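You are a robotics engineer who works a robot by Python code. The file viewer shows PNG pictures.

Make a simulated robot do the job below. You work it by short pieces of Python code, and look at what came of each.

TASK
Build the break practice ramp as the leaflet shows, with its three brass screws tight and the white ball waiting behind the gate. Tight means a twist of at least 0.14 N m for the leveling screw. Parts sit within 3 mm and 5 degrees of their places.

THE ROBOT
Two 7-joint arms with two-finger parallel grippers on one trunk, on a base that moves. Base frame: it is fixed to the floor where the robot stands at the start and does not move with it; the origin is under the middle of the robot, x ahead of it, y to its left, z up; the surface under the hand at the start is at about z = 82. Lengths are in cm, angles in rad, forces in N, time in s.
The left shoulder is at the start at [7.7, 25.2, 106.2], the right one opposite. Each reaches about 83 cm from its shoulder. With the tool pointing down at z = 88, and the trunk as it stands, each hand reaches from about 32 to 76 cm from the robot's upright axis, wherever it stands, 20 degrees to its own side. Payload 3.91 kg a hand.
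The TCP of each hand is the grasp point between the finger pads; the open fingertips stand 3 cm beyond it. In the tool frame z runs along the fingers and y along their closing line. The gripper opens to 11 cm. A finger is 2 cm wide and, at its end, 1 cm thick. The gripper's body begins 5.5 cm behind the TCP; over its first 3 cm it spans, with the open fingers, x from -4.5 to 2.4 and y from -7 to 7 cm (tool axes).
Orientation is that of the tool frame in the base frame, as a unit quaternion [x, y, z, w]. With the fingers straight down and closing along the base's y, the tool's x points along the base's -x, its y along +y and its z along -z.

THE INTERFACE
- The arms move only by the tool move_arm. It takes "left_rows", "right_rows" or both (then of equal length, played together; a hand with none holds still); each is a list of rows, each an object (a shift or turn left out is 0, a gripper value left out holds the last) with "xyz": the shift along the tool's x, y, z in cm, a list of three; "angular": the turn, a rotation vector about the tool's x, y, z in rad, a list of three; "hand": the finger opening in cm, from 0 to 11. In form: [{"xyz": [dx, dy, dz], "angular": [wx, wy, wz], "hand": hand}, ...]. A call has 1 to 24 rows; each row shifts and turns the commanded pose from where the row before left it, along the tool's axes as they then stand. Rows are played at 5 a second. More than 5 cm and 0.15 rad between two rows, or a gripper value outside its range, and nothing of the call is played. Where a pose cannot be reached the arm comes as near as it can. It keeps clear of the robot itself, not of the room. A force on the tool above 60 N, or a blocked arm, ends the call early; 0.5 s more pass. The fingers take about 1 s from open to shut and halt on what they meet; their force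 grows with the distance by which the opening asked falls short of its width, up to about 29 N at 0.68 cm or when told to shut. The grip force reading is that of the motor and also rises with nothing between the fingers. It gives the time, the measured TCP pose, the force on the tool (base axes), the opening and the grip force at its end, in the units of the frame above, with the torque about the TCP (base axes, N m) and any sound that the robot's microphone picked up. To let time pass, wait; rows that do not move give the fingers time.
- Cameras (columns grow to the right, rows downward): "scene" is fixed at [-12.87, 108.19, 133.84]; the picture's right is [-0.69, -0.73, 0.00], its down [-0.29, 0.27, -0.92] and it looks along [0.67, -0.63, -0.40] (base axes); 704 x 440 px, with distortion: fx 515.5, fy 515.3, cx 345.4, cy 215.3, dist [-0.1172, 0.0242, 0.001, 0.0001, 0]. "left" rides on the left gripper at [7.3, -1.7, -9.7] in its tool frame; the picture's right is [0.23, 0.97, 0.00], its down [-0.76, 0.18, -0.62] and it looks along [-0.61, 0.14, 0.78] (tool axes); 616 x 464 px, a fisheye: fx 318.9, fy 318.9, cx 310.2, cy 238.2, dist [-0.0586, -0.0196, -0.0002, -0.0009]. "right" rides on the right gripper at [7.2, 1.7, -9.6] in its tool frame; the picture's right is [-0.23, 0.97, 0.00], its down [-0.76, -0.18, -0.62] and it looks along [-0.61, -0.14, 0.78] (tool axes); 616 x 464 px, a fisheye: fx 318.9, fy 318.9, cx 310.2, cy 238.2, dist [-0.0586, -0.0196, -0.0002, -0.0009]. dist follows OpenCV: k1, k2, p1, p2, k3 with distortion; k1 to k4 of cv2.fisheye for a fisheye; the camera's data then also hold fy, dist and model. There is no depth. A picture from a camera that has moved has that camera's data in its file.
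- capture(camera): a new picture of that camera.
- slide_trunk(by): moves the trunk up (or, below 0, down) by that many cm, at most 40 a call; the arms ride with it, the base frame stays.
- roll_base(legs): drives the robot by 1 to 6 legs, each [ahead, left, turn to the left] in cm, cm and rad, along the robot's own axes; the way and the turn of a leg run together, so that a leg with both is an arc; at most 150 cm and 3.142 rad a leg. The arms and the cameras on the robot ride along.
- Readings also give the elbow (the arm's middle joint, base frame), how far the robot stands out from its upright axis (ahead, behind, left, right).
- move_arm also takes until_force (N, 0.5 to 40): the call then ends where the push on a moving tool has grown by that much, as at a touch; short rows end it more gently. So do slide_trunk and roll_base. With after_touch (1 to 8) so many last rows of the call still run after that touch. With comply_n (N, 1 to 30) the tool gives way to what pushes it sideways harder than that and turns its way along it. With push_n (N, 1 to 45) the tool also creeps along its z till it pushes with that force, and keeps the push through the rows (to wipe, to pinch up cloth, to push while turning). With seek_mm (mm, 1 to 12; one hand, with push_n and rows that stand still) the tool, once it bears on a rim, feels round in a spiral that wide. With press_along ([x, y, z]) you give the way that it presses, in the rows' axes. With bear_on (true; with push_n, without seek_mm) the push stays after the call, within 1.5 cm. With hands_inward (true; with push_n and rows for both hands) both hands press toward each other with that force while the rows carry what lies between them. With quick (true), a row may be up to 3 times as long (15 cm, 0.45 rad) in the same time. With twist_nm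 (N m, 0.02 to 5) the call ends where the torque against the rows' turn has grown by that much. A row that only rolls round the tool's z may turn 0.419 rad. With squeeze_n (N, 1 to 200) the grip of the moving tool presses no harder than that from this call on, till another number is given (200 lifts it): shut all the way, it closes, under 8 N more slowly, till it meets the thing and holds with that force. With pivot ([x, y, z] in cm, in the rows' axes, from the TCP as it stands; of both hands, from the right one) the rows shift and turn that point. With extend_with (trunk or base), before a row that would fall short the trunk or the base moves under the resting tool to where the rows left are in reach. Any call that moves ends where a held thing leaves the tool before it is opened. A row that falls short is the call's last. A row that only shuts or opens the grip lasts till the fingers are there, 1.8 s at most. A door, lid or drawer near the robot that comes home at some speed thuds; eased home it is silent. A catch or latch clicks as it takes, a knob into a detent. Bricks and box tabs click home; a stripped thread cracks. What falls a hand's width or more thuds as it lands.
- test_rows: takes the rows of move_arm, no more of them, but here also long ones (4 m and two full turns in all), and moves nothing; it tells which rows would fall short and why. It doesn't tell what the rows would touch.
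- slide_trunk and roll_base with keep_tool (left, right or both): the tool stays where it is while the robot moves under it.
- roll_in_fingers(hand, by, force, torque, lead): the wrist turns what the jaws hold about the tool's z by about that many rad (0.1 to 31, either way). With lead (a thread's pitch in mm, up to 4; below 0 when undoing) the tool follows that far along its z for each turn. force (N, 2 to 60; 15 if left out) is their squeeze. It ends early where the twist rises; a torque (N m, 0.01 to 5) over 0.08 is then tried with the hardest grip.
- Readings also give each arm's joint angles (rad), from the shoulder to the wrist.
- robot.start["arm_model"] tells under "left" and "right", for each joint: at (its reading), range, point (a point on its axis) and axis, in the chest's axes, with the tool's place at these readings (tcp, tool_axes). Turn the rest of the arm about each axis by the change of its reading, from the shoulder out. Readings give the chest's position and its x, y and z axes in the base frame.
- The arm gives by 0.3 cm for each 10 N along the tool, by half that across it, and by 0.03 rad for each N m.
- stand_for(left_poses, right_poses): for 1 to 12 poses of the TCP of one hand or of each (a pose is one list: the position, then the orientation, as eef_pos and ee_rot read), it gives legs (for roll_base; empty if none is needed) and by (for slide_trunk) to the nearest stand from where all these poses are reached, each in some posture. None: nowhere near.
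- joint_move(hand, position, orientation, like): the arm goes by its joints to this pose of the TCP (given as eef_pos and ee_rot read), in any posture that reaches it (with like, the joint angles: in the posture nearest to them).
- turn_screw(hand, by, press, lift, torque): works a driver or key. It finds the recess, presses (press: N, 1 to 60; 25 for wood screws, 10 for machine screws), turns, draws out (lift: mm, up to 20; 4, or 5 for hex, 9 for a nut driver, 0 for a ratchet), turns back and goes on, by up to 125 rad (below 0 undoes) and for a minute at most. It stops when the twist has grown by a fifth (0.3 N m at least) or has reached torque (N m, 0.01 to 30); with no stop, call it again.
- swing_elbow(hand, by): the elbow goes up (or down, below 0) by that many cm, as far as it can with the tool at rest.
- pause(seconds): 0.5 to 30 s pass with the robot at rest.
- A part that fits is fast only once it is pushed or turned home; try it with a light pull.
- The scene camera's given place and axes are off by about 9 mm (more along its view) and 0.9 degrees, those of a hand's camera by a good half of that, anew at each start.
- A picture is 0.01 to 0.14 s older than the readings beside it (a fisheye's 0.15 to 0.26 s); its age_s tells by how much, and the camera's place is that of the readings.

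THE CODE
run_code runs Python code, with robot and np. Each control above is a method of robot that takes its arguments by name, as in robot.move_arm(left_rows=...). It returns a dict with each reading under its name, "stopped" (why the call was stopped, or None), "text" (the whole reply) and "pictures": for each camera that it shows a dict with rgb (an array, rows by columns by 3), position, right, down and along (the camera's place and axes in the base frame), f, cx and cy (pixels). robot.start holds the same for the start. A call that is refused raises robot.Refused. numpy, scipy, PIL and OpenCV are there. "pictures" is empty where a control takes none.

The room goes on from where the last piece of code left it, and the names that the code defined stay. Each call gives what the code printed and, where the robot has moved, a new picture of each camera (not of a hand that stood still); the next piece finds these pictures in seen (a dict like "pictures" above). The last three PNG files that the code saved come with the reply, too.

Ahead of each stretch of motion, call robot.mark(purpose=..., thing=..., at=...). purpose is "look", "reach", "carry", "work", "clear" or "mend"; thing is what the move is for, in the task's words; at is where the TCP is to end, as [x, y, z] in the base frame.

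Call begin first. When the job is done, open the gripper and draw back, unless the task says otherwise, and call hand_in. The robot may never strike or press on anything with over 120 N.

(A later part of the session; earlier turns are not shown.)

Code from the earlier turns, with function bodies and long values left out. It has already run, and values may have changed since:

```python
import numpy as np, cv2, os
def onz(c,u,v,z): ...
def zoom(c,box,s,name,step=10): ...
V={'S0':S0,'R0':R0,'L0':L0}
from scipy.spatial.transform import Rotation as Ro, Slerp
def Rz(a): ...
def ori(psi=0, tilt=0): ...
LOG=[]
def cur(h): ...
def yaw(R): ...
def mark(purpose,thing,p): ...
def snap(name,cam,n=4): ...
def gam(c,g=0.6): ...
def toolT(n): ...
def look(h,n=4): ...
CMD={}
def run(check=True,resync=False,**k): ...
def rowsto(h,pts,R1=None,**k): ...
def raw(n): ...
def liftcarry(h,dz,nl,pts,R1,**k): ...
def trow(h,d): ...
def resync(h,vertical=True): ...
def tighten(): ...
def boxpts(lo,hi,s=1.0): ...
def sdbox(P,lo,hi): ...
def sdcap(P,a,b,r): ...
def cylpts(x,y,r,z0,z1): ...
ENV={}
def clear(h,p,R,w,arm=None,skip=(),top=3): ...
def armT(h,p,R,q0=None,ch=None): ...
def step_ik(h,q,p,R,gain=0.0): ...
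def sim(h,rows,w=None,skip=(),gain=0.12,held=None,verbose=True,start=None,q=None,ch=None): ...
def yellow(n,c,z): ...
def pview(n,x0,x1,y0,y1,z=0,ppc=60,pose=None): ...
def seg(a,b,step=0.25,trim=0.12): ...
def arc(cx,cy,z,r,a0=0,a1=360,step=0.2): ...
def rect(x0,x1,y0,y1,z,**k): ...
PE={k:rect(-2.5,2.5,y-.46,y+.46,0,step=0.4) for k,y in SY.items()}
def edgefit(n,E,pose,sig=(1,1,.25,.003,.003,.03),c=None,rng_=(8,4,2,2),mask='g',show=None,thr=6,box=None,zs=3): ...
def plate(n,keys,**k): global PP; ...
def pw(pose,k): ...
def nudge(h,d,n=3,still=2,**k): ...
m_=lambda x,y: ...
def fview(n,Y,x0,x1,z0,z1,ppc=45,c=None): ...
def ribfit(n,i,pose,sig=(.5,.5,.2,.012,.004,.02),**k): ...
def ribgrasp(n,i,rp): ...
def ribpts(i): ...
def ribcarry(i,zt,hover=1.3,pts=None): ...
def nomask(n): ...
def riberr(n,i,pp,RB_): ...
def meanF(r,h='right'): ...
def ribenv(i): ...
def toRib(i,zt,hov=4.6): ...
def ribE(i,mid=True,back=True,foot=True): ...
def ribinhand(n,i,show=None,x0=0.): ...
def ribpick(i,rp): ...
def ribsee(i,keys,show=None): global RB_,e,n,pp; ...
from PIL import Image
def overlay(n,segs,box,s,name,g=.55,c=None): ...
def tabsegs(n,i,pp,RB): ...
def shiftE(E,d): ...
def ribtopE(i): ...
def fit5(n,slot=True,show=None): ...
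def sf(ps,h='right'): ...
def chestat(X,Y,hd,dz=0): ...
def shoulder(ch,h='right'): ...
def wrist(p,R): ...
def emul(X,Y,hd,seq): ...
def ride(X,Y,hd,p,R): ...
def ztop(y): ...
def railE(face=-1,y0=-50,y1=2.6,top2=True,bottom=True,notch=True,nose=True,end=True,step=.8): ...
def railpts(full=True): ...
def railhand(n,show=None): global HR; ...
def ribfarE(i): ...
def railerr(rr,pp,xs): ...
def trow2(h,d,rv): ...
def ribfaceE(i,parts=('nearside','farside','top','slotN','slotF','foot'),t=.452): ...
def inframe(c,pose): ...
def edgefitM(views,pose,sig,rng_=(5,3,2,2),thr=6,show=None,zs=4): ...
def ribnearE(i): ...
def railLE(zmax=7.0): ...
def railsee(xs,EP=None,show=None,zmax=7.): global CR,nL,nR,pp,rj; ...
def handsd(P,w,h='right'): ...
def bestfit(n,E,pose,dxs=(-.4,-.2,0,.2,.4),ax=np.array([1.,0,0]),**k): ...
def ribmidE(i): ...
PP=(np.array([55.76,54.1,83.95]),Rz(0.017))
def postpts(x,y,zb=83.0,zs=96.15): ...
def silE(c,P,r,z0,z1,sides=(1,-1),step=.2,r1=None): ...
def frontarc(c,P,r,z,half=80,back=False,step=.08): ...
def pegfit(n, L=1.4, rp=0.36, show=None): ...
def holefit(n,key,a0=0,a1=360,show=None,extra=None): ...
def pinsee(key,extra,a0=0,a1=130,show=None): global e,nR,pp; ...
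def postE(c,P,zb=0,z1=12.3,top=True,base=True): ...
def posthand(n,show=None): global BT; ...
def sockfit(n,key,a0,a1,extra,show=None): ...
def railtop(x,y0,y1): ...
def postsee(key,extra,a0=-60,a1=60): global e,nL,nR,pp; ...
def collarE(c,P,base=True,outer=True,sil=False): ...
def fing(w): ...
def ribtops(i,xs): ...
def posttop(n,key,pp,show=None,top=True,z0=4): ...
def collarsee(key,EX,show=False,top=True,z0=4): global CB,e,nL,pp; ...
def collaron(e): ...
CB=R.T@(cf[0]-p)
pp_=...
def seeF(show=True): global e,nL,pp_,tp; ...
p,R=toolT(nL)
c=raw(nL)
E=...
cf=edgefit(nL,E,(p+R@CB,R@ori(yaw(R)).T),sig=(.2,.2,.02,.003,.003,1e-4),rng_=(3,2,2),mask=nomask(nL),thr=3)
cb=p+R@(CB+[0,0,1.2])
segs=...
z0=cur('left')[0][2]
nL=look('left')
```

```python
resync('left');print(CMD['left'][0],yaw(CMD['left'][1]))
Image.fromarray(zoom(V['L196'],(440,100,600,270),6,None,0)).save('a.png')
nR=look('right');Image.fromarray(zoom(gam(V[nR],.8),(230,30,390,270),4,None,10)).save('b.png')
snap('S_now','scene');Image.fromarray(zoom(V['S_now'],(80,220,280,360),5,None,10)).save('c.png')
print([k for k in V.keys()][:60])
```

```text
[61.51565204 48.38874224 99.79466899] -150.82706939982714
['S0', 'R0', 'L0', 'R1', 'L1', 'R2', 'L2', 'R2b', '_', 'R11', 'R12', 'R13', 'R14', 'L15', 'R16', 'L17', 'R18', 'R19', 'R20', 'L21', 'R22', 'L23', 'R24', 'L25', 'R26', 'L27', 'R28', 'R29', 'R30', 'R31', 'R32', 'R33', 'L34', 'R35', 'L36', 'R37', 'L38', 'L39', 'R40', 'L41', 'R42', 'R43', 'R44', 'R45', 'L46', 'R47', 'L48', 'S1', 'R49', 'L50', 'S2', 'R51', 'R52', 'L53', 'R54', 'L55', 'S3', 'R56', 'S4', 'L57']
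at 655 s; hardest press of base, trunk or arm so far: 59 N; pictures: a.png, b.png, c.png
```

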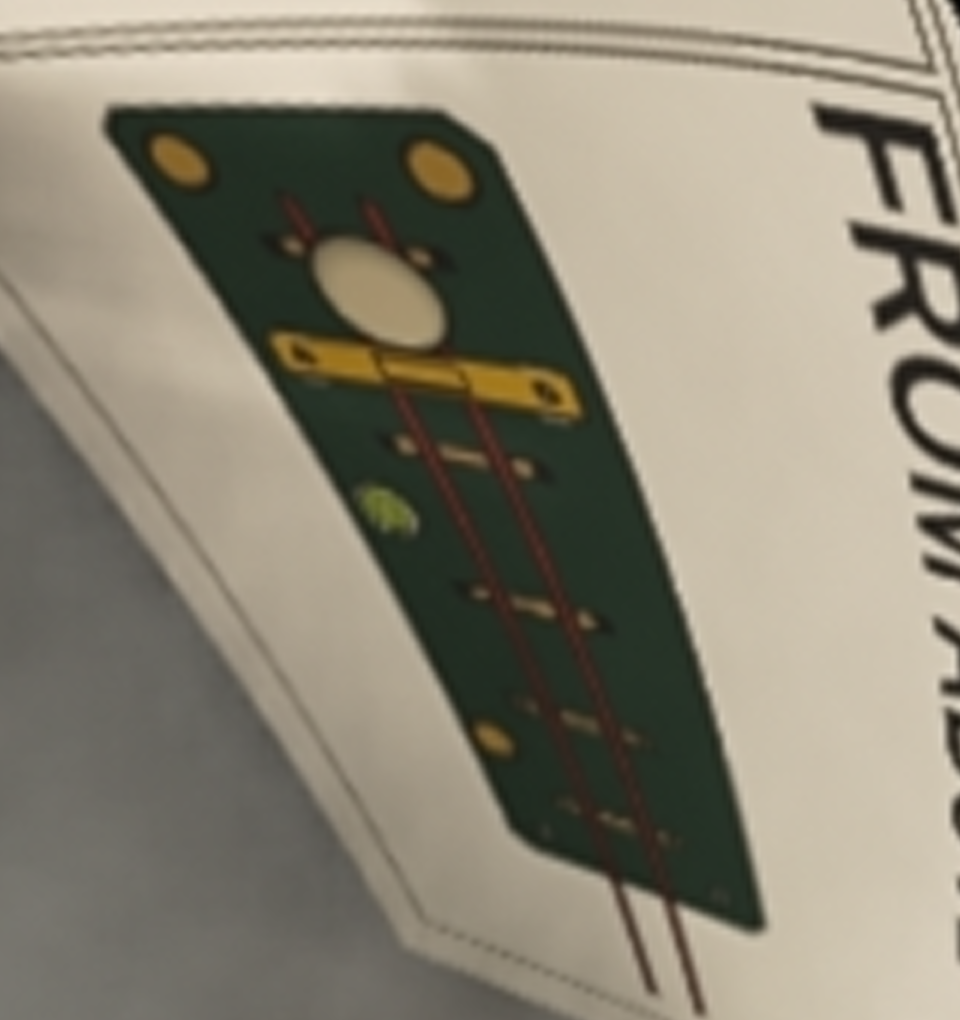

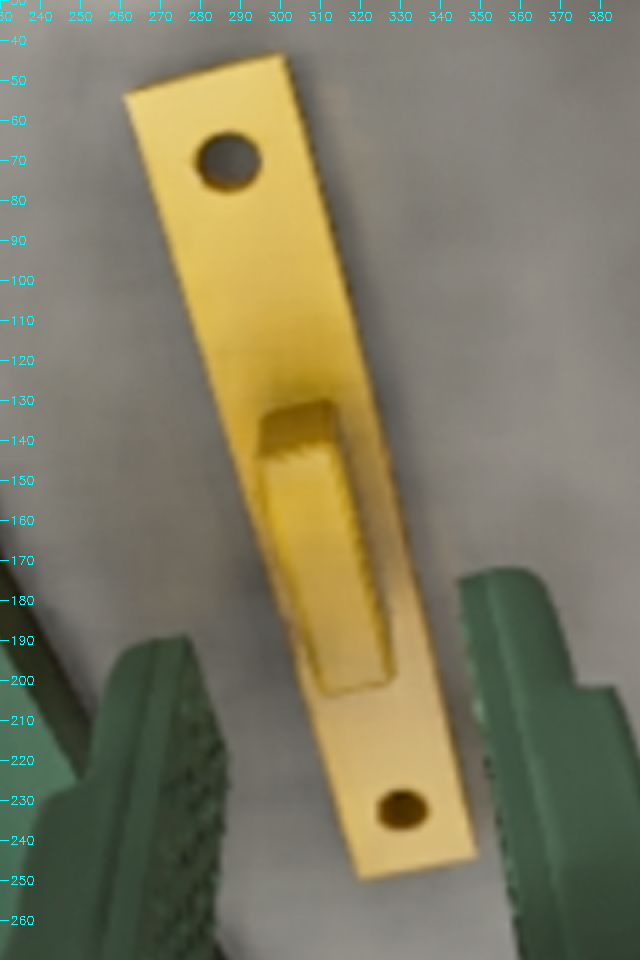

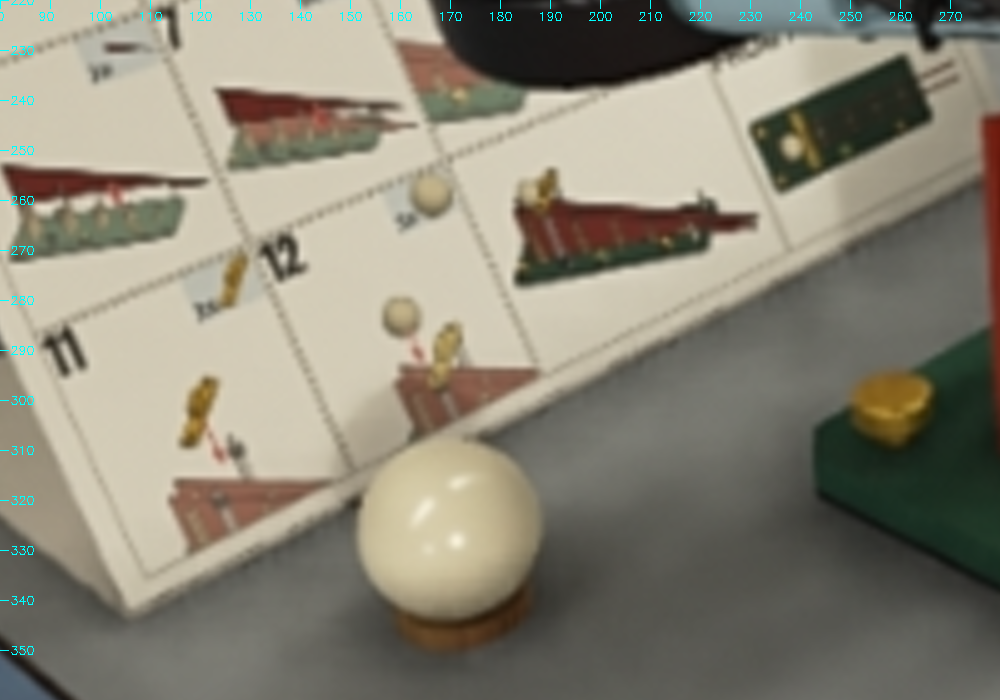

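```python
c=raw(nR);print(toolT(nR)[0])
for z in (82.75,):
    pts={k:onz(c,*uv,z) for k,uv in dict(c1=(261,53.5),c2=(301,43),c3=(349,244),c4=(320,250),h1=(287,70.3),h2=(330.5,232.3),b1=(295.5,134),b2=(313,130)).items()}
    for k,v in pts.items():print(k,v.round(2))
    print('holes',np.linalg.norm(pts['h1']-pts['h2']),'w',np.linalg.norm(pts['c1']-pts['c2']),np.linalg.norm(pts['c3']-pts['c4']),'L',np.linalg.norm(pts['c1']-pts['c4']))
G=(pts['h1']+pts['h2'])/2;ax=pts['h1']-pts['h2'];ax/=np.linalg.norm(ax);print(G,np.degrees(np.arctan2(ax[1],ax[0])))
ay=np.cross([0,0,1],ax)
for z in (84.2,84.5,84.75,85,85.3):
    print(z,[np.round([(onz(c,*uv,z)-G)@ax,(onz(c,*uv,z)-G)@ay],2) for uv in [(294.5,144.5),(314,141),(329,200),(311,204)]])
print([np.round([(pts[k]-G)@ax,(pts[k]-G)@ay],2) for k in pts])
```

```text
[69.89557509 27.90843437 89.99128827]
c1 [69.41 35.42 82.75]
c2 [71.65 35.22 82.75]
c3 [70.26 20.87 82.75]
c4 [68.07 21.01 82.75]
h1 [70.38 33.92 82.75]
h2 [69.28 22.35 82.75]
b1 [69.48 30.04 82.75]
b2 [70.54 29.94 82.75]
holes 11.61772112123526 w 2.2518311003673994 2.193557982529411 L 14.463738740936439
[69.83253784 28.13365896 82.75      ] 84.56807034123067
84.2 [array([1.77, 0.55]), array([ 1.72, -0.54]), array([-2.24, -0.55]), array([-2.26,  0.58])]
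84.5 [array([1.88, 0.51]), array([ 1.83, -0.56]), array([-2.05, -0.57]), array([-2.08,  0.54])]
84.75 [array([1.97, 0.47]), array([ 1.93, -0.58]), array([-1.89, -0.59]), array([-1.92,  0.5 ])]
85 [array([2.07, 0.43]), array([ 2.02, -0.6 ]), array([-1.74, -0.61]), array([-1.76,  0.46])]
85.3 [array([2.18, 0.39]), array([ 2.14, -0.62]), array([-1.55, -0.63]), array([-1.58,  0.42])]
[array([7.21, 1.11]), array([ 7.22, -1.14]), array([-7.19, -1.11]), array([-7.25,  1.08]), array([ 5.81, -0.  ]), array([-5.81, -0.  ]), array([1.86, 0.53]), array([ 1.87, -0.53])]
at 655 s; hardest press of base, trunk or arm so far: 59 N; pictures: none, as the robot has not moved
```

```python
GHt=1.95;GHL=1.92;GHW=.545
def gateE(rear=True,handle=True,rh=.45):
    E=[seg([2.4,1.1,0],[7.1,1.1,0],.2),seg([2.4,-1.1,0],[7.1,-1.1,0],.2),seg([7.2,-1,0],[7.2,1,0],.15),arc(5.8,0,0,rh,0,360,.06)]
    if handle:E+=[seg([-1.8,GHW,GHt],[1.8,GHW,GHt],.2),seg([-1.8,-GHW,GHt],[1.8,-GHW,GHt],.2)]
    if rear:E+=[seg([-7.1,1.1,0],[-4.5,1.1,0],.2),seg([-7.1,-1.1,0],[2.4,-1.1,0],.2),seg([-7.2,-1,0],[-7.2,1,0],.15),arc(-5.8,0,0,rh,0,360,.06)]
    return np.vstack(E)
GP=edgefit(nR,gateE(),(G,Rz(np.radians(84.57))),sig=(.3,.3,.1,.004,.004,.02),rng_=(3,2,2),mask=nomask(nR),thr=3,show='a.png',zs=5)
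p,R=toolT(nR);print('gate yaw',np.degrees(np.arctan2(GP[1][1,0],GP[1][0,0])),'tool yaw',yaw(R),'d',GP[0]-p, 'rel',Ro.from_matrix(R.T@GP[1]@np.diag([1,-1,-1])).as_rotvec())
print('ball',ENV['ball'].mean(0),ENV['ball'].min(0),ENV['ball'].max(0))
p0=CMD['left'][0]
rowsL=rowsto('left',[[p0[0],p0[1],105.5],[65.8,73.8,104],[65.8,73.8,94.5]],ori(-90),rad=[2.2,7],v=3.8,rr=(.13,.85),w=8,wr=(.3,.8))
sim('left',rowsL,gain=0,w=3.2);sim('left',rowsL,w=3.2);print(robot.test_rows(left_rows=rowsL)['text'])
```

```text
fit R207 n 261 med 0.13 in 0.93 o [69.82 28.13 82.77] rot [-6.0000e-04 -4.0000e-04  1.4755e+00] sd [0.006 0.01  0.031] [0.0034 0.0035 0.001 ]
gate yaw 84.54277109743568 tool yaw -95.50726164967111 d [-0.07410058  0.21971704 -7.2233565 ] rel [-0.00073456  0.00145438 -0.0008727 ]
ball [65.8 73.8 85.4] [62.9 70.9 82. ] [68.7 76.7 88.8]
14 rows; clear [(1.0, 'postF', 0), (2.8, 'rampF', 0), (2.9, 'ball', 13), (3.6, 'R1', 0), (5.7, 'R2', 0), (5.8, 'rampN', 0)] q [ 1.67  0.88 -1.33  1.59  1.4  -1.6  -0.96] elbow end [ 39.  89. 113.] min z 113.0
14 rows; clear [(1.0, 'postF', 0), (2.8, 'rampF', 0), (2.9, 'ball', 13), (3.6, 'R1', 0), (5.7, 'R2', 0), (5.8, 'rampN', 0)] q [ 1.6   0.87 -1.23  1.59  1.35 -1.65 -0.97] elbow end [ 39.  89. 112.] min z 112.0
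every row is in reach
at 655 s; hardest press of base, trunk or arm so far: 59 N; pictures: scene, a.png
```

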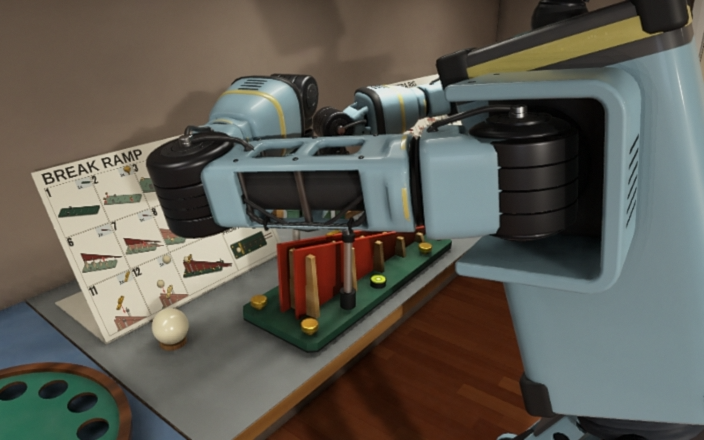

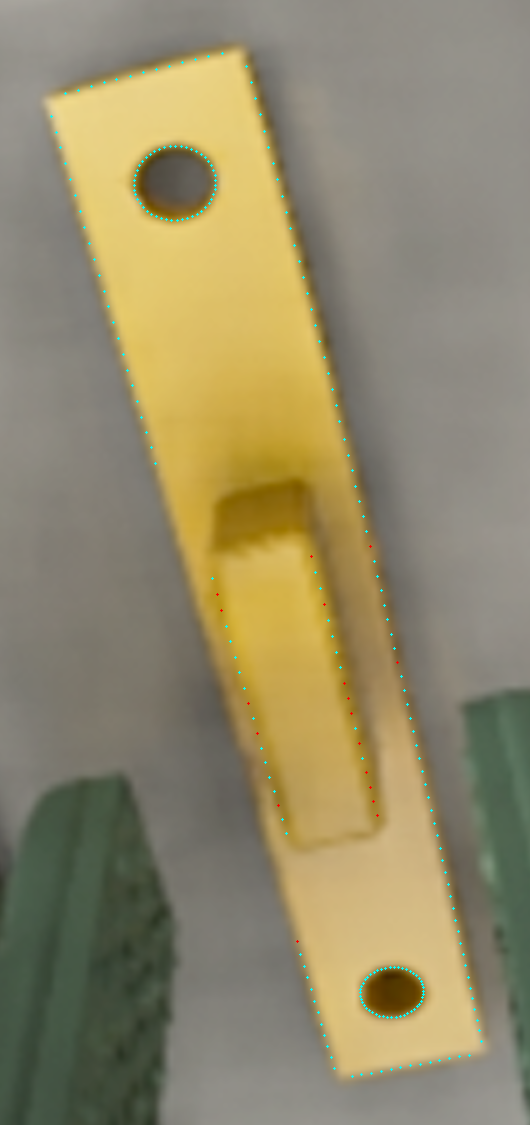

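```python
mark('clear','collar',[61.5,48.4,105.5])
r=run(left_rows=[{'hand':3.2}],check=False)
resync('left');p0=CMD['left'][0]
rowsL=rowsto('left',[[p0[0],p0[1],105.5],[65.8,73.8,104],[65.8,73.8,94.5]],ori(-90),rad=[2.2,7],v=3.5,rr=(.13,.85),w=8,wr=(.3,.8))
p,R=toolT(nR);d=GP[0]+[0,0,3.3]-p;print(d)
fz=[.1,.17,.21,.21,.16,.1,.05];fl=[.3,.3,.25,.15,0,0,0]
rowsR=[{}]*(len(rowsL)-7)+[trow('right',[d[0]*a,d[1]*a,d[2]*b]) for a,b in zip(fl,fz)]
mark('reach','gate',GP[0]+[0,0,3.3])
r=run(left_rows=rowsL+[{},{}],right_rows=rowsR+[{},{}])
nR=look('right');nL=look('left');p,R=toolT(nR)
GP=edgefit(nR,gateE(rear=False),GP,sig=(.3,.3,.1,.004,.004,.02),rng_=(4,3,2,2),mask=nomask(nR),thr=3,show='a.png',zs=4)
print('gate in tool',R.T@(GP[0]-p), 'rel',Ro.from_matrix(R.T@GP[1]@np.diag([1,-1,-1])).as_rotvec())
```

```text
t 656.5 stopped: None
  left T [61.55 48.32 99.89] yaw -150.8 z [ 0.004 -0.001 -1.   ] F [-0.3  0.   0.8] M [ 0.01 -0.   -0.02] w 3.15 g 0.1 q [ 1.79  0.4  -1.38  1.74  1.45 -1.72 -1.39] el [ 49.  76. 114.]
  | left joints allow a turn about the tool's z of: [1.571, -4.363]
  | hardest press of base, trunk or arm so far: 59 N
  | stops so far: 1
  seen [61.48 48.49 99.78] cmd [61.52 48.39 99.79] d [-0.04  0.1  -0.01] eef d [ 0.03 -0.07  0.1 ] rot d [ 0.0012 -0.0029  0.0001]
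[-0.07410058  0.21971704 -3.9233565 ]
t 660.0 stopped: None
  left T [65.5  73.79 94.32] yaw -89.0 z [-0.002 -0.001 -1.   ] F [0.3 0.3 0.2] M [-0.01  0.02 -0.02] w 7.96 g 0.2 q [ 1.72  0.9  -1.42  1.6   1.44 -1.55 -0.93] el [ 39.  89. 114.]
  right T [70.   28.12 86.07] yaw -95.4 z [ 0.  0. -1.] F [ 0.3 -0.8 -0.5] M [ 0.02 -0.    0.02] w 3.19 g 0.2 q [ 1.74  0.46 -1.68  1.43 -1.73  1.35 -0.41] el [ 53.   3. 112.]
  | left joints allow a turn about the tool's z of: [2.094, -3.84]
  | right joints allow a turn about the tool's z of: [3.491, -2.618]
  | hardest press of base, trunk or arm so far: 59 N
  | stops so far: 1
  seen [65.42 73.8  94.1 ] cmd [65.8 73.8 94.5] d [-0.38  0.   -0.4 ] eef d [-0.3  -0.01 -0.18] rot d [-0.0008  0.0035  0.0189]
  seen [69.93 28.11 86.07] cmd [69.88 28.32 86.38] d [ 0.05 -0.21 -0.3 ] eef d [ 0.12 -0.2  -0.31] rot d [-0.0006  0.0001 -0.0005]
fit R208 n 142 med 0.25 in 0.88 o [69.81 28.11 82.86] rot [-0.0026 -0.0028  1.4622] sd [0.014 0.01  0.057] [0.0039 0.0039 0.0021]
gate in tool [-0.01077994 -0.11662429  3.21820826] rel [-0.00356831  0.00081335  0.01384697]
at 660 s; hardest press of base, trunk or arm so far: 59 N; pictures: scene, right, left, a.png
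```

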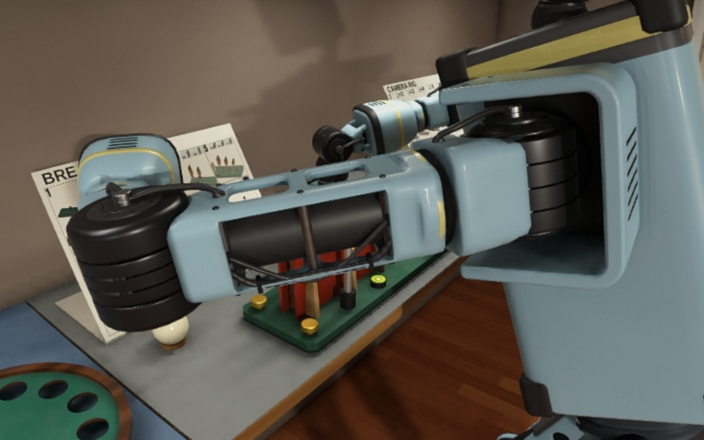

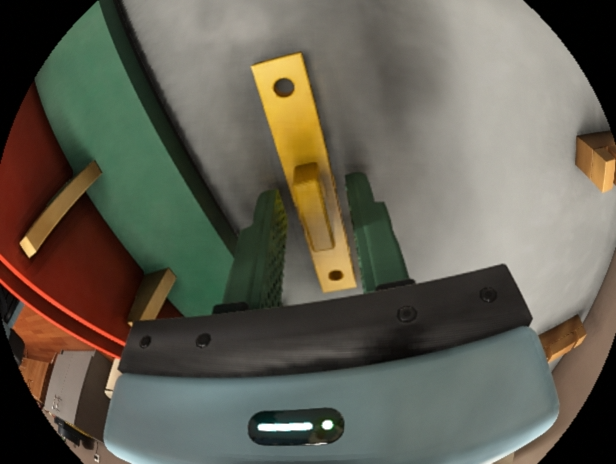

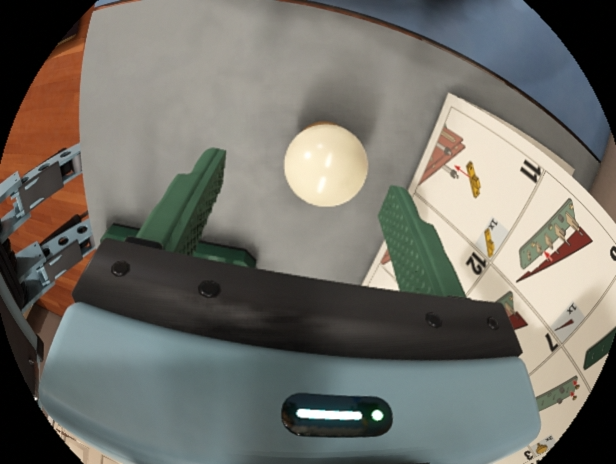

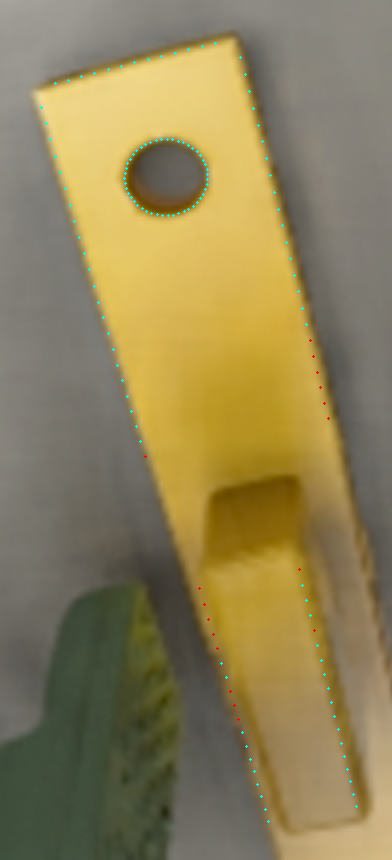

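```python
def gE(rearhole=True,rh=.45):
    E=[seg([2.4,1.1,0],[7.1,1.1,0],.2),seg([2.4,-1.1,0],[7.1,-1.1,0],.2),seg([7.2,-1,0],[7.2,1,0],.15),arc(5.8,0,0,rh,0,360,.06)]
    if rearhole:E+=[arc(-5.8,0,0,rh,0,360,.06),seg([-7.2,-1,0],[-7.2,1,0],.15),seg([-7.1,-1.1,0],[2.4,-1.1,0],.2)]
    return np.vstack(E)
GP=edgefit(nR,gE(),(np.array([69.85,28.12,82.8]),Rz(np.radians(84.55))),sig=(.3,.3,.1,.004,.004,.02),rng_=(3,2,2),mask=nomask(nR),thr=3,show='a.png',zs=4)
p,R=toolT(nR);g=R.T@(GP[0]-p);print('gate in tool',g, 'rel',Ro.from_matrix(R.T@GP[1]@np.diag([1,-1,-1])).as_rotvec())
if abs(g[1])<0.15 and g[2]>3.1:
    r=run(right_rows=[{'hand':0}],check=False)
    nR=look('right');Image.fromarray(zoom(gam(V[nR],.8),(230,40,390,300),4,None,10)).save('b.png')
```

```text
fit R208 n 213 med 0.14 in 0.92 o [69.88 28.1  82.86] rot [ 7.0000e-04 -5.0000e-04  1.4755e+00] sd [0.006 0.009 0.026] [0.0029 0.004  0.001 ]
gate in tool [-0.01168361 -0.04139383  3.21201744] rel [9.18532685e-05 1.35328983e-03 4.82533382e-04]
t 660.8 stopped: None
  right T [70.01 28.12 86.07] yaw -95.4 z [ 0.  0. -1.] F [ 0.2 -0.   0.2] M [-0.01  0.03  0.02] w 1.11 g 28.7 q [ 1.74  0.46 -1.68  1.43 -1.73  1.35 -0.4 ] el [ 53.   3. 112.]
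  | right joints allow a turn about the tool's z of: [3.491, -2.618]
  | hardest press of base, trunk or arm so far: 59 N
  | stops so far: 1
  seen [69.94 28.11 86.08] cmd [69.88 28.32 86.38] d [ 0.06 -0.21 -0.3 ] eef d [ 0.13 -0.2  -0.31] rot d [-0.0011 -0.     -0.0005]
at 661 s; hardest press of base, trunk or arm so far: 59 N; pictures: scene, right, a.png, b.png
```

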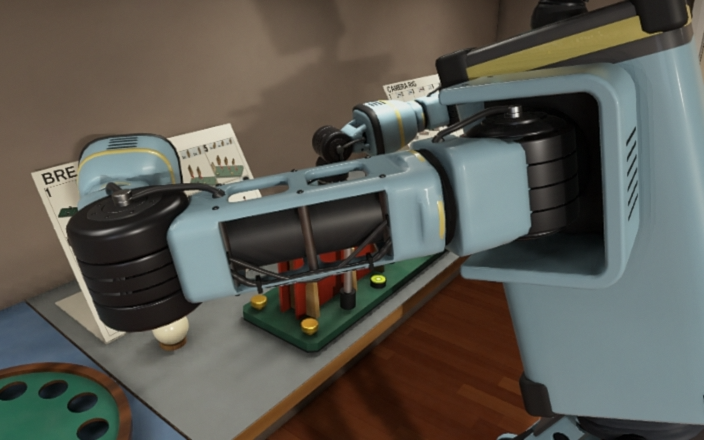

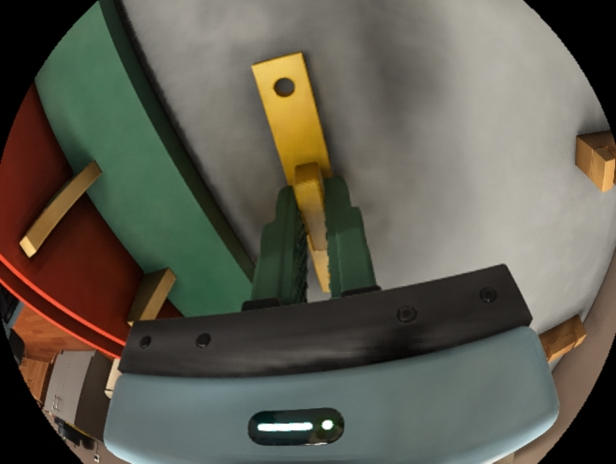

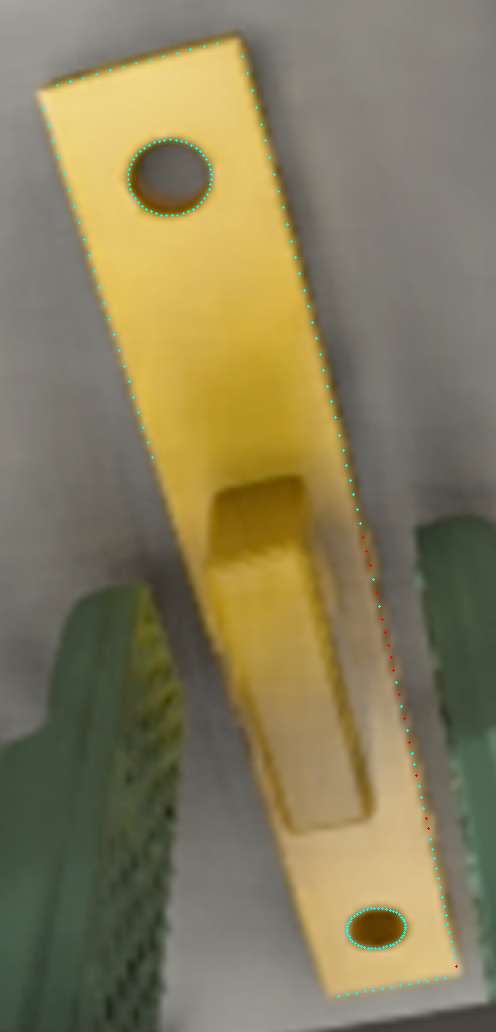

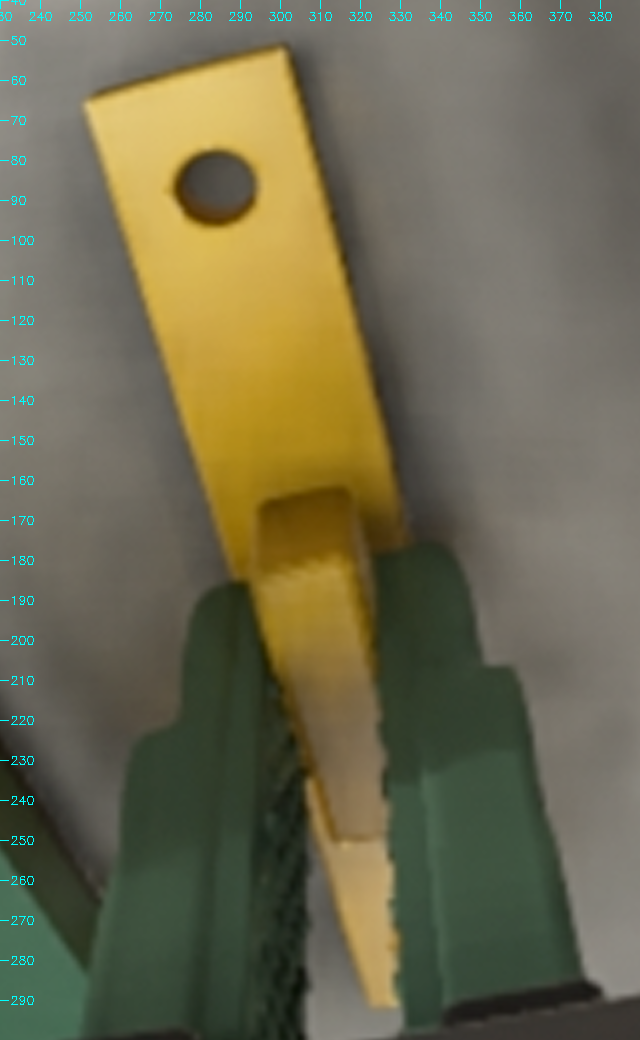

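```python
EG=np.vstack([gE(False),seg([-7.0,1.1,0],[-4.2,1.1,0],.2),seg([-7.2,.5,0],[-7.2,1,0],.12)])
GP=edgefit(nR,EG,GP,sig=(.3,.3,.03,.003,.003,.02),rng_=(3,2,2),mask=nomask(nR),thr=3,show='a.png',zs=4)
p,R=toolT(nR);GT=(R.T@(GP[0]-p),R.T@GP[1]);print(GT[0],Ro.from_matrix(GT[1]@np.diag([1,-1,-1])).as_rotvec())
heldG=np.array([[x,y,z] for x in np.linspace(-7.2,7.2,15) for y in(-1.1,1.1) for z in(3.2,4.0)])
GC=pw(PP,[0,-6,0]);print(GC)
p0=CMD['right'][0]
tgt=np.array([GC[0]-.05,GC[1]+.15,105.5])
rows,ps=liftcarry('right',1.5,2,[[p0[0],p0[1],98],[60.5,41.5,107.0],tgt],ori(-179),rad=[6,5],v=3.6,rr=(.1,.85))
sim('right',rows,gain=0,held=heldG,skip=('gate',));sim('right',rows,held=heldG,skip=('gate',));print(np.array([a for a,b in ps]).round(1))
print(robot.test_rows(right_rows=rows)['text'])
```

```text
fit R210 n 123 med 0.13 in 1.00 o [69.93 28.1  82.87] rot [ 8.0000e-04 -4.0000e-04  1.4777e+00] sd [0.008 0.008 0.024] [0.0026 0.003  0.0014]
[-1.34094869e-04 -4.80081704e-03  3.20535868e+00] [ 0.00046134  0.00182882 -0.00166092]
[55.86199509 48.10086698 83.95      ]
19 rows; clear [(2.0, 'held-postF', 18), (2.0, 'held-postN', 17), (4.5, 'postF', 15), (4.6, 'held-leaf', 0), (5.2, 'postN', 18), (5.8, 'R3', 0)] q [ 2.05  0.04 -1.52  1.59 -1.46  1.62  1.61] elbow end [ 55.  17. 123.] min z 113.0
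19 rows; clear [(2.0, 'held-postF', 18), (2.0, 'held-postN', 17), (4.5, 'postF', 15), (4.6, 'held-leaf', 0), (5.2, 'postN', 18), (5.8, 'R3', 0)] q [ 2.05  0.04 -1.52  1.59 -1.46  1.62  1.61] elbow end [ 55.  17. 123.] min z 113.0
[[ 69.9  28.3  88.5]
 [ 69.9  28.3  90. ]
 [ 69.9  28.3  92.3]
 [ 69.7  28.6  94.7]
 [ 69.2  29.3  96.9]
 [ 68.4  30.4  98.9]
 [ 67.3  31.9 100.4]
 [ 66.1  33.7 101.6]
 [ 64.8  35.4 102.8]
 [ 63.6  37.1 104. ]
 [ 62.4  38.9 105.1]
 [ 61.   40.8 105.9]
 [ 59.7  42.7 106.3]
 [ 58.3  44.7 106.2]
 [ 57.   46.5 105.9]
 [ 56.2  47.7 105.6]
 [ 55.8  48.3 105.5]]
every row is in reach
at 661 s; hardest press of base, trunk or arm so far: 59 N; pictures: scene, a.png
```

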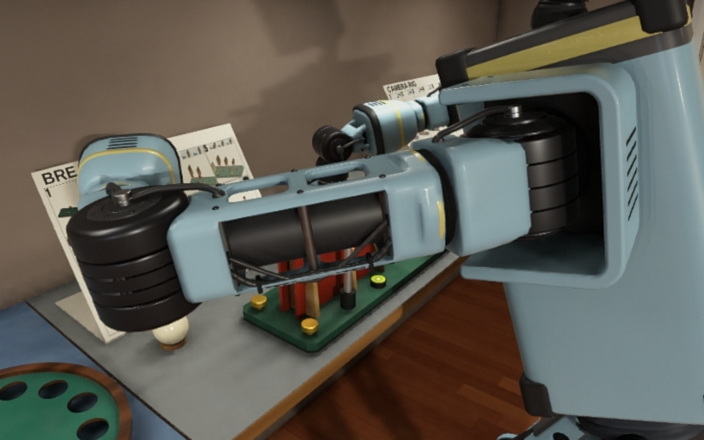

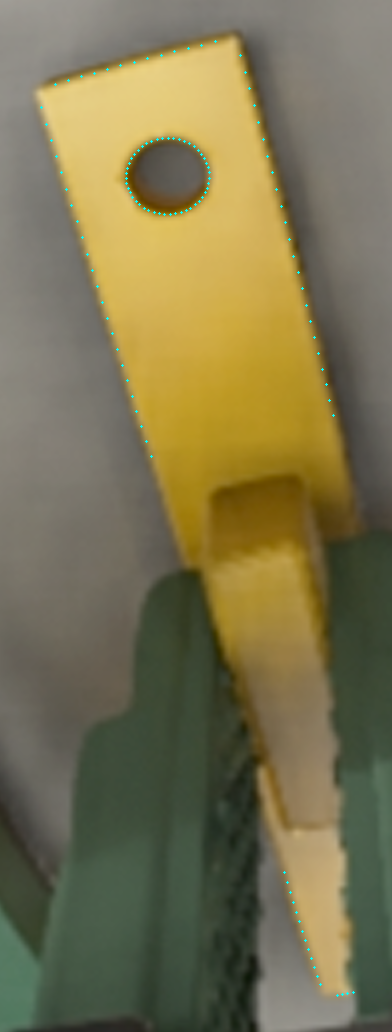

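```python
mark('carry','gate',[GC[0],GC[1],101.8])
r=run(right_rows=rows+[{},{},{}],check=False)
nR=look('right');Image.fromarray(zoom(gam(V[nR],.6),(130,0,500,320),3,None,20)).save('a.png')
```

```text
t 665.3 stopped: None
  right T [ 55.72  48.03 105.21] yaw -179.0 z [-0.002  0.002 -1.   ] F [-1.   1.1 -1. ] M [0.03 0.01 0.  ] w 1.11 g 28.6 q [ 2.05  0.05 -1.52  1.61 -1.46  1.62  1.62] el [ 55.  17. 122.]
  | right joints allow a turn about the tool's z of: [1.396, -4.538]
  | hardest press of base, trunk or arm so far: 59 N
  | stops so far: 1
  seen [ 55.62  48.05 105.07] cmd [ 55.81  48.25 105.5 ] d [-0.19 -0.2  -0.43] eef d [-0.09 -0.22 -0.29] rot d [0.0031 0.0019 0.0023]
at 665 s; hardest press of base, trunk or arm so far: 59 N; pictures: scene, right, a.png
```

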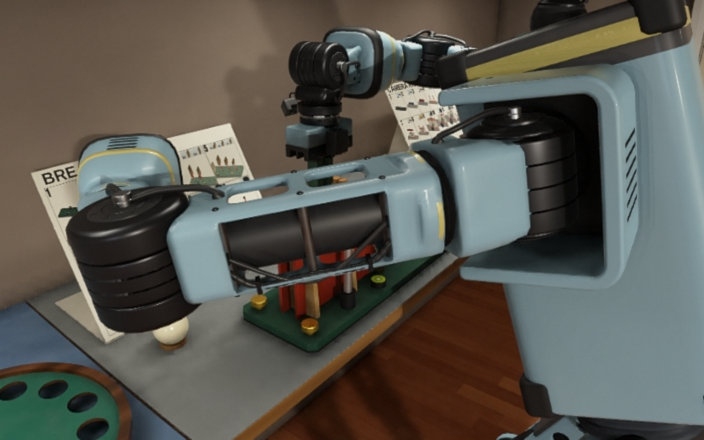

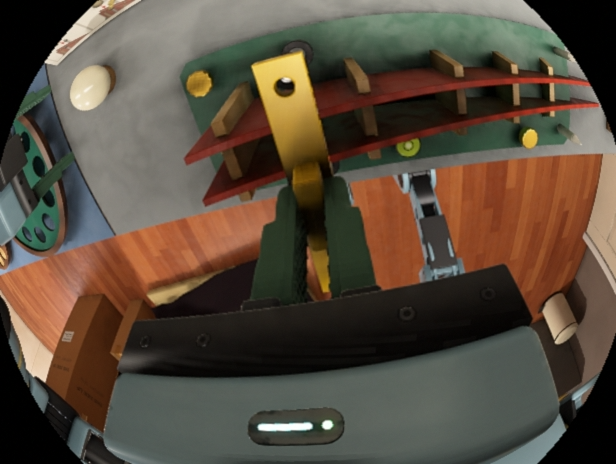

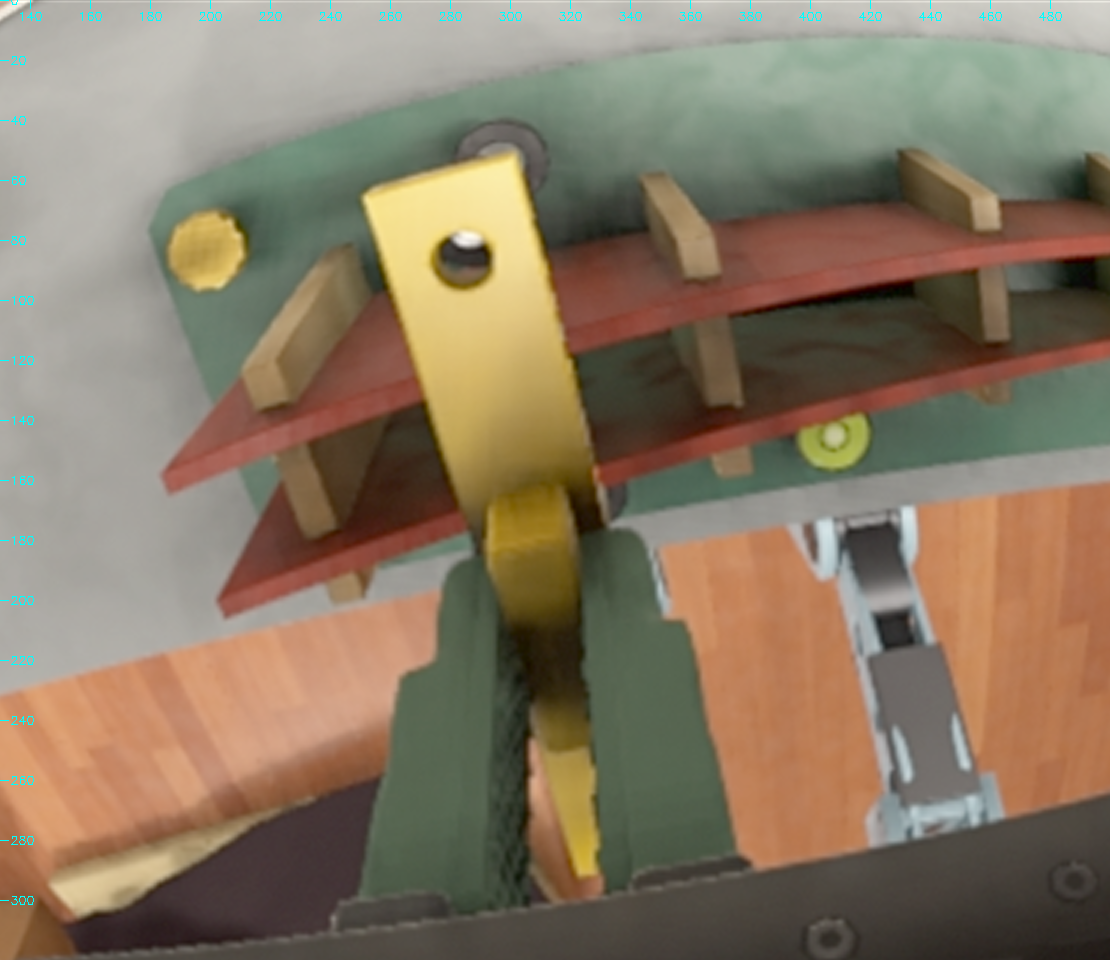

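```python
fr=PE['far'];fr=fr[fr[:,1]>-30]
nr=PE['near'];nr=nr[(nr[:,1]<-10)&(nr[:,1]>-30)]
EXG=np.vstack([fr,nr,railtop(1.8,2.3,-3.2),railtop(1.8,-8.2,-26),railtop(-1.8,2.3,-3.6),railtop(-1.8,-9,-26),ribtops(1,[(2.3,3.2),(-1.2,1.2)]),ribtops(2,[(2.3,3.2),(-1.2,1.0)]),ribtops(3,[(2.3,3.2),(-1.2,1.0)]),arc(5.8,-6,3,1.3,-70,10,.12)])
def gatesee(show=True):
    global nR,pp_,GT,eF,eN,dyaw
    nR=look('right');p,R=toolT(nR)
    g=edgefit(nR,EG,(p+R@GT[0],R@GT[1]),sig=(.1,.1,.02,.003,.003,.005),rng_=(3,2,2),mask=nomask(nR),thr=3);GT=(R.T@(g[0]-p),R.T@g[1])
    pp_=edgefit(nR,EXG,PP,sig=(.5,.5,.2,.004,.004,.006),rng_=(6,4,3,2,2),mask=nomask(nR),show='a.png' if show else None,zs=3,thr=4)
    hF=g[0]+g[1]@[5.8,0,-.8];hN=g[0]+g[1]@[-5.8,0,-.8]
    eF=pw(pp_,[5.8,-6,15.55])-hF;eN=pw(pp_,[-5.8,-6,15.55])-hN;dyaw=(eF[1]-eN[1])/11.6
    print('GT',GT[0].round(3),Ro.from_matrix(GT[1]@np.diag([1,-1,-1])).as_rotvec().round(4));print('eF',eF.round(2),'eN',eN.round(2),'dyaw %.4f'%dyaw)
    c=inframe(raw(nR),pp_)
    if show:overlay(nR,[(arc(5.8,-6,15.55,.3,0,360,.08),(255,0,255)),(arc(5.8,-6,15.45,.4,0,360,.08),(0,255,255)),(arc(5.8,-6,13.8,.4,0,360,.08),(0,255,0))],(260,60,310,110),16,'b.png',c=c,g=.7)
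gatesee()
```

```text
fit R212 n 123 med 0.25 in 0.81 o [ 55.61  48.06 101.87] rot [ 0.0039 -0.0006  0.0199] sd [0.009 0.008 0.018] [0.003  0.0026 0.0015]
fit R212 n 274 med 0.13 in 0.92 o [55.71 54.1  83.78] rot [-0.0027 -0.      0.0169] sd [0.022 0.018 0.041] [0.0024 0.0017 0.0011]
GT [-3.000e-03  0.000e+00  3.198e+00] [ 0.0007  0.0025 -0.0001]
eF [ 0.2   0.06 -1.73] eN [ 0.2   0.09 -1.72] dyaw -0.0030
at 665 s; hardest press of base, trunk or arm so far: 59 N; pictures: a.png, b.png
```

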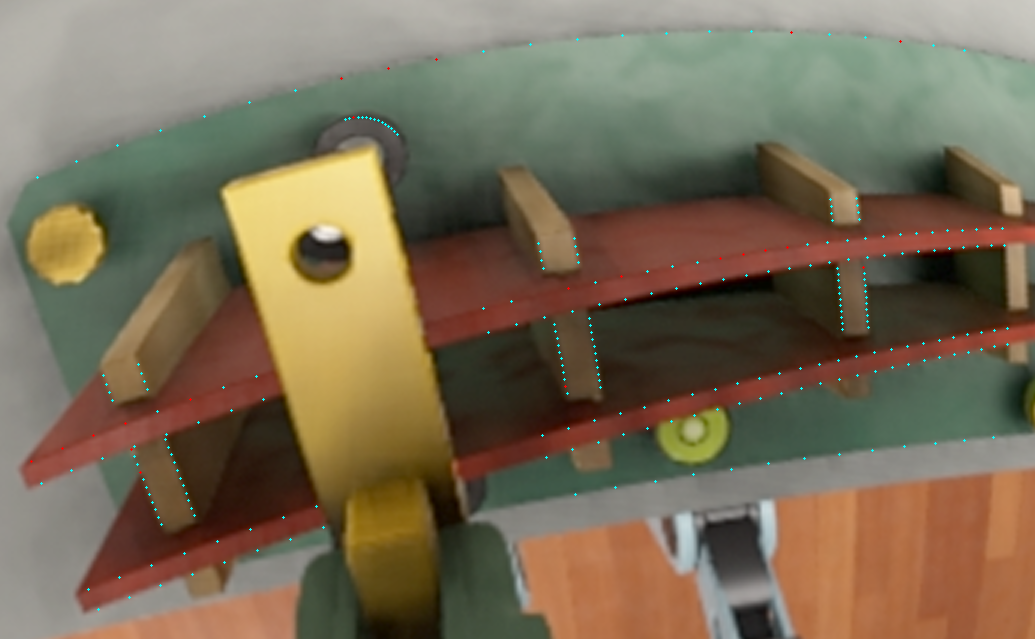

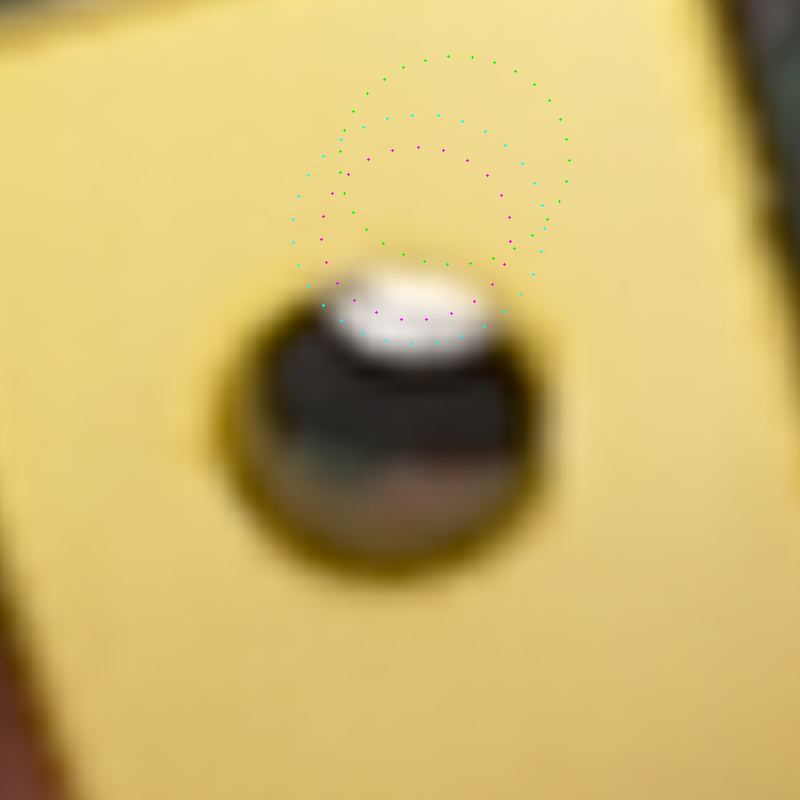

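```python
r=nudge('right',[0.15,0.06,-1.45],n=4,still=3,until_force=6)
gatesee()
```

```text
t 666.9 stopped: None
  right T [ 56.    48.31 104.  ] yaw -179.0 z [-0.002  0.002 -1.   ] F [ 0.4 -0.7 -0.6] M [ 0.02 -0.01 -0.01] w 1.11 g 29.1 q [ 2.03  0.04 -1.54  1.6  -1.48  1.6   1.61] el [ 55.  17. 122.]
  | right joints allow a turn about the tool's z of: [1.396, -4.538]
  | hardest press of base, trunk or arm so far: 59 N
  | stops so far: 1
  seen [ 55.92  48.01 103.9 ] cmd [ 55.96  48.31 104.05] d [-0.04 -0.3  -0.15] eef d [ 0.03  0.   -0.05] rot d [0.0045 0.0017 0.002 ]
fit R213 n 123 med 0.23 in 0.76 o [ 55.92  48.03 100.71] rot [ 0.0055 -0.0019  0.0187] sd [0.009 0.009 0.018] [0.003  0.0026 0.0015]
fit R213 n 269 med 0.13 in 0.94 o [55.71 53.96 83.89] rot [-0.0017 -0.0001  0.0162] sd [0.021 0.017 0.038] [0.0023 0.0016 0.0011]
GT [ 4.00e-03 -1.00e-03  3.19e+00] [0.001  0.0036 0.0007]
eF [-0.12 -0.06 -0.47] eN [-0.12 -0.03 -0.45] dyaw -0.0025
at 667 s; hardest press of base, trunk or arm so far: 59 N; pictures: scene, right, a.png, b.png
```

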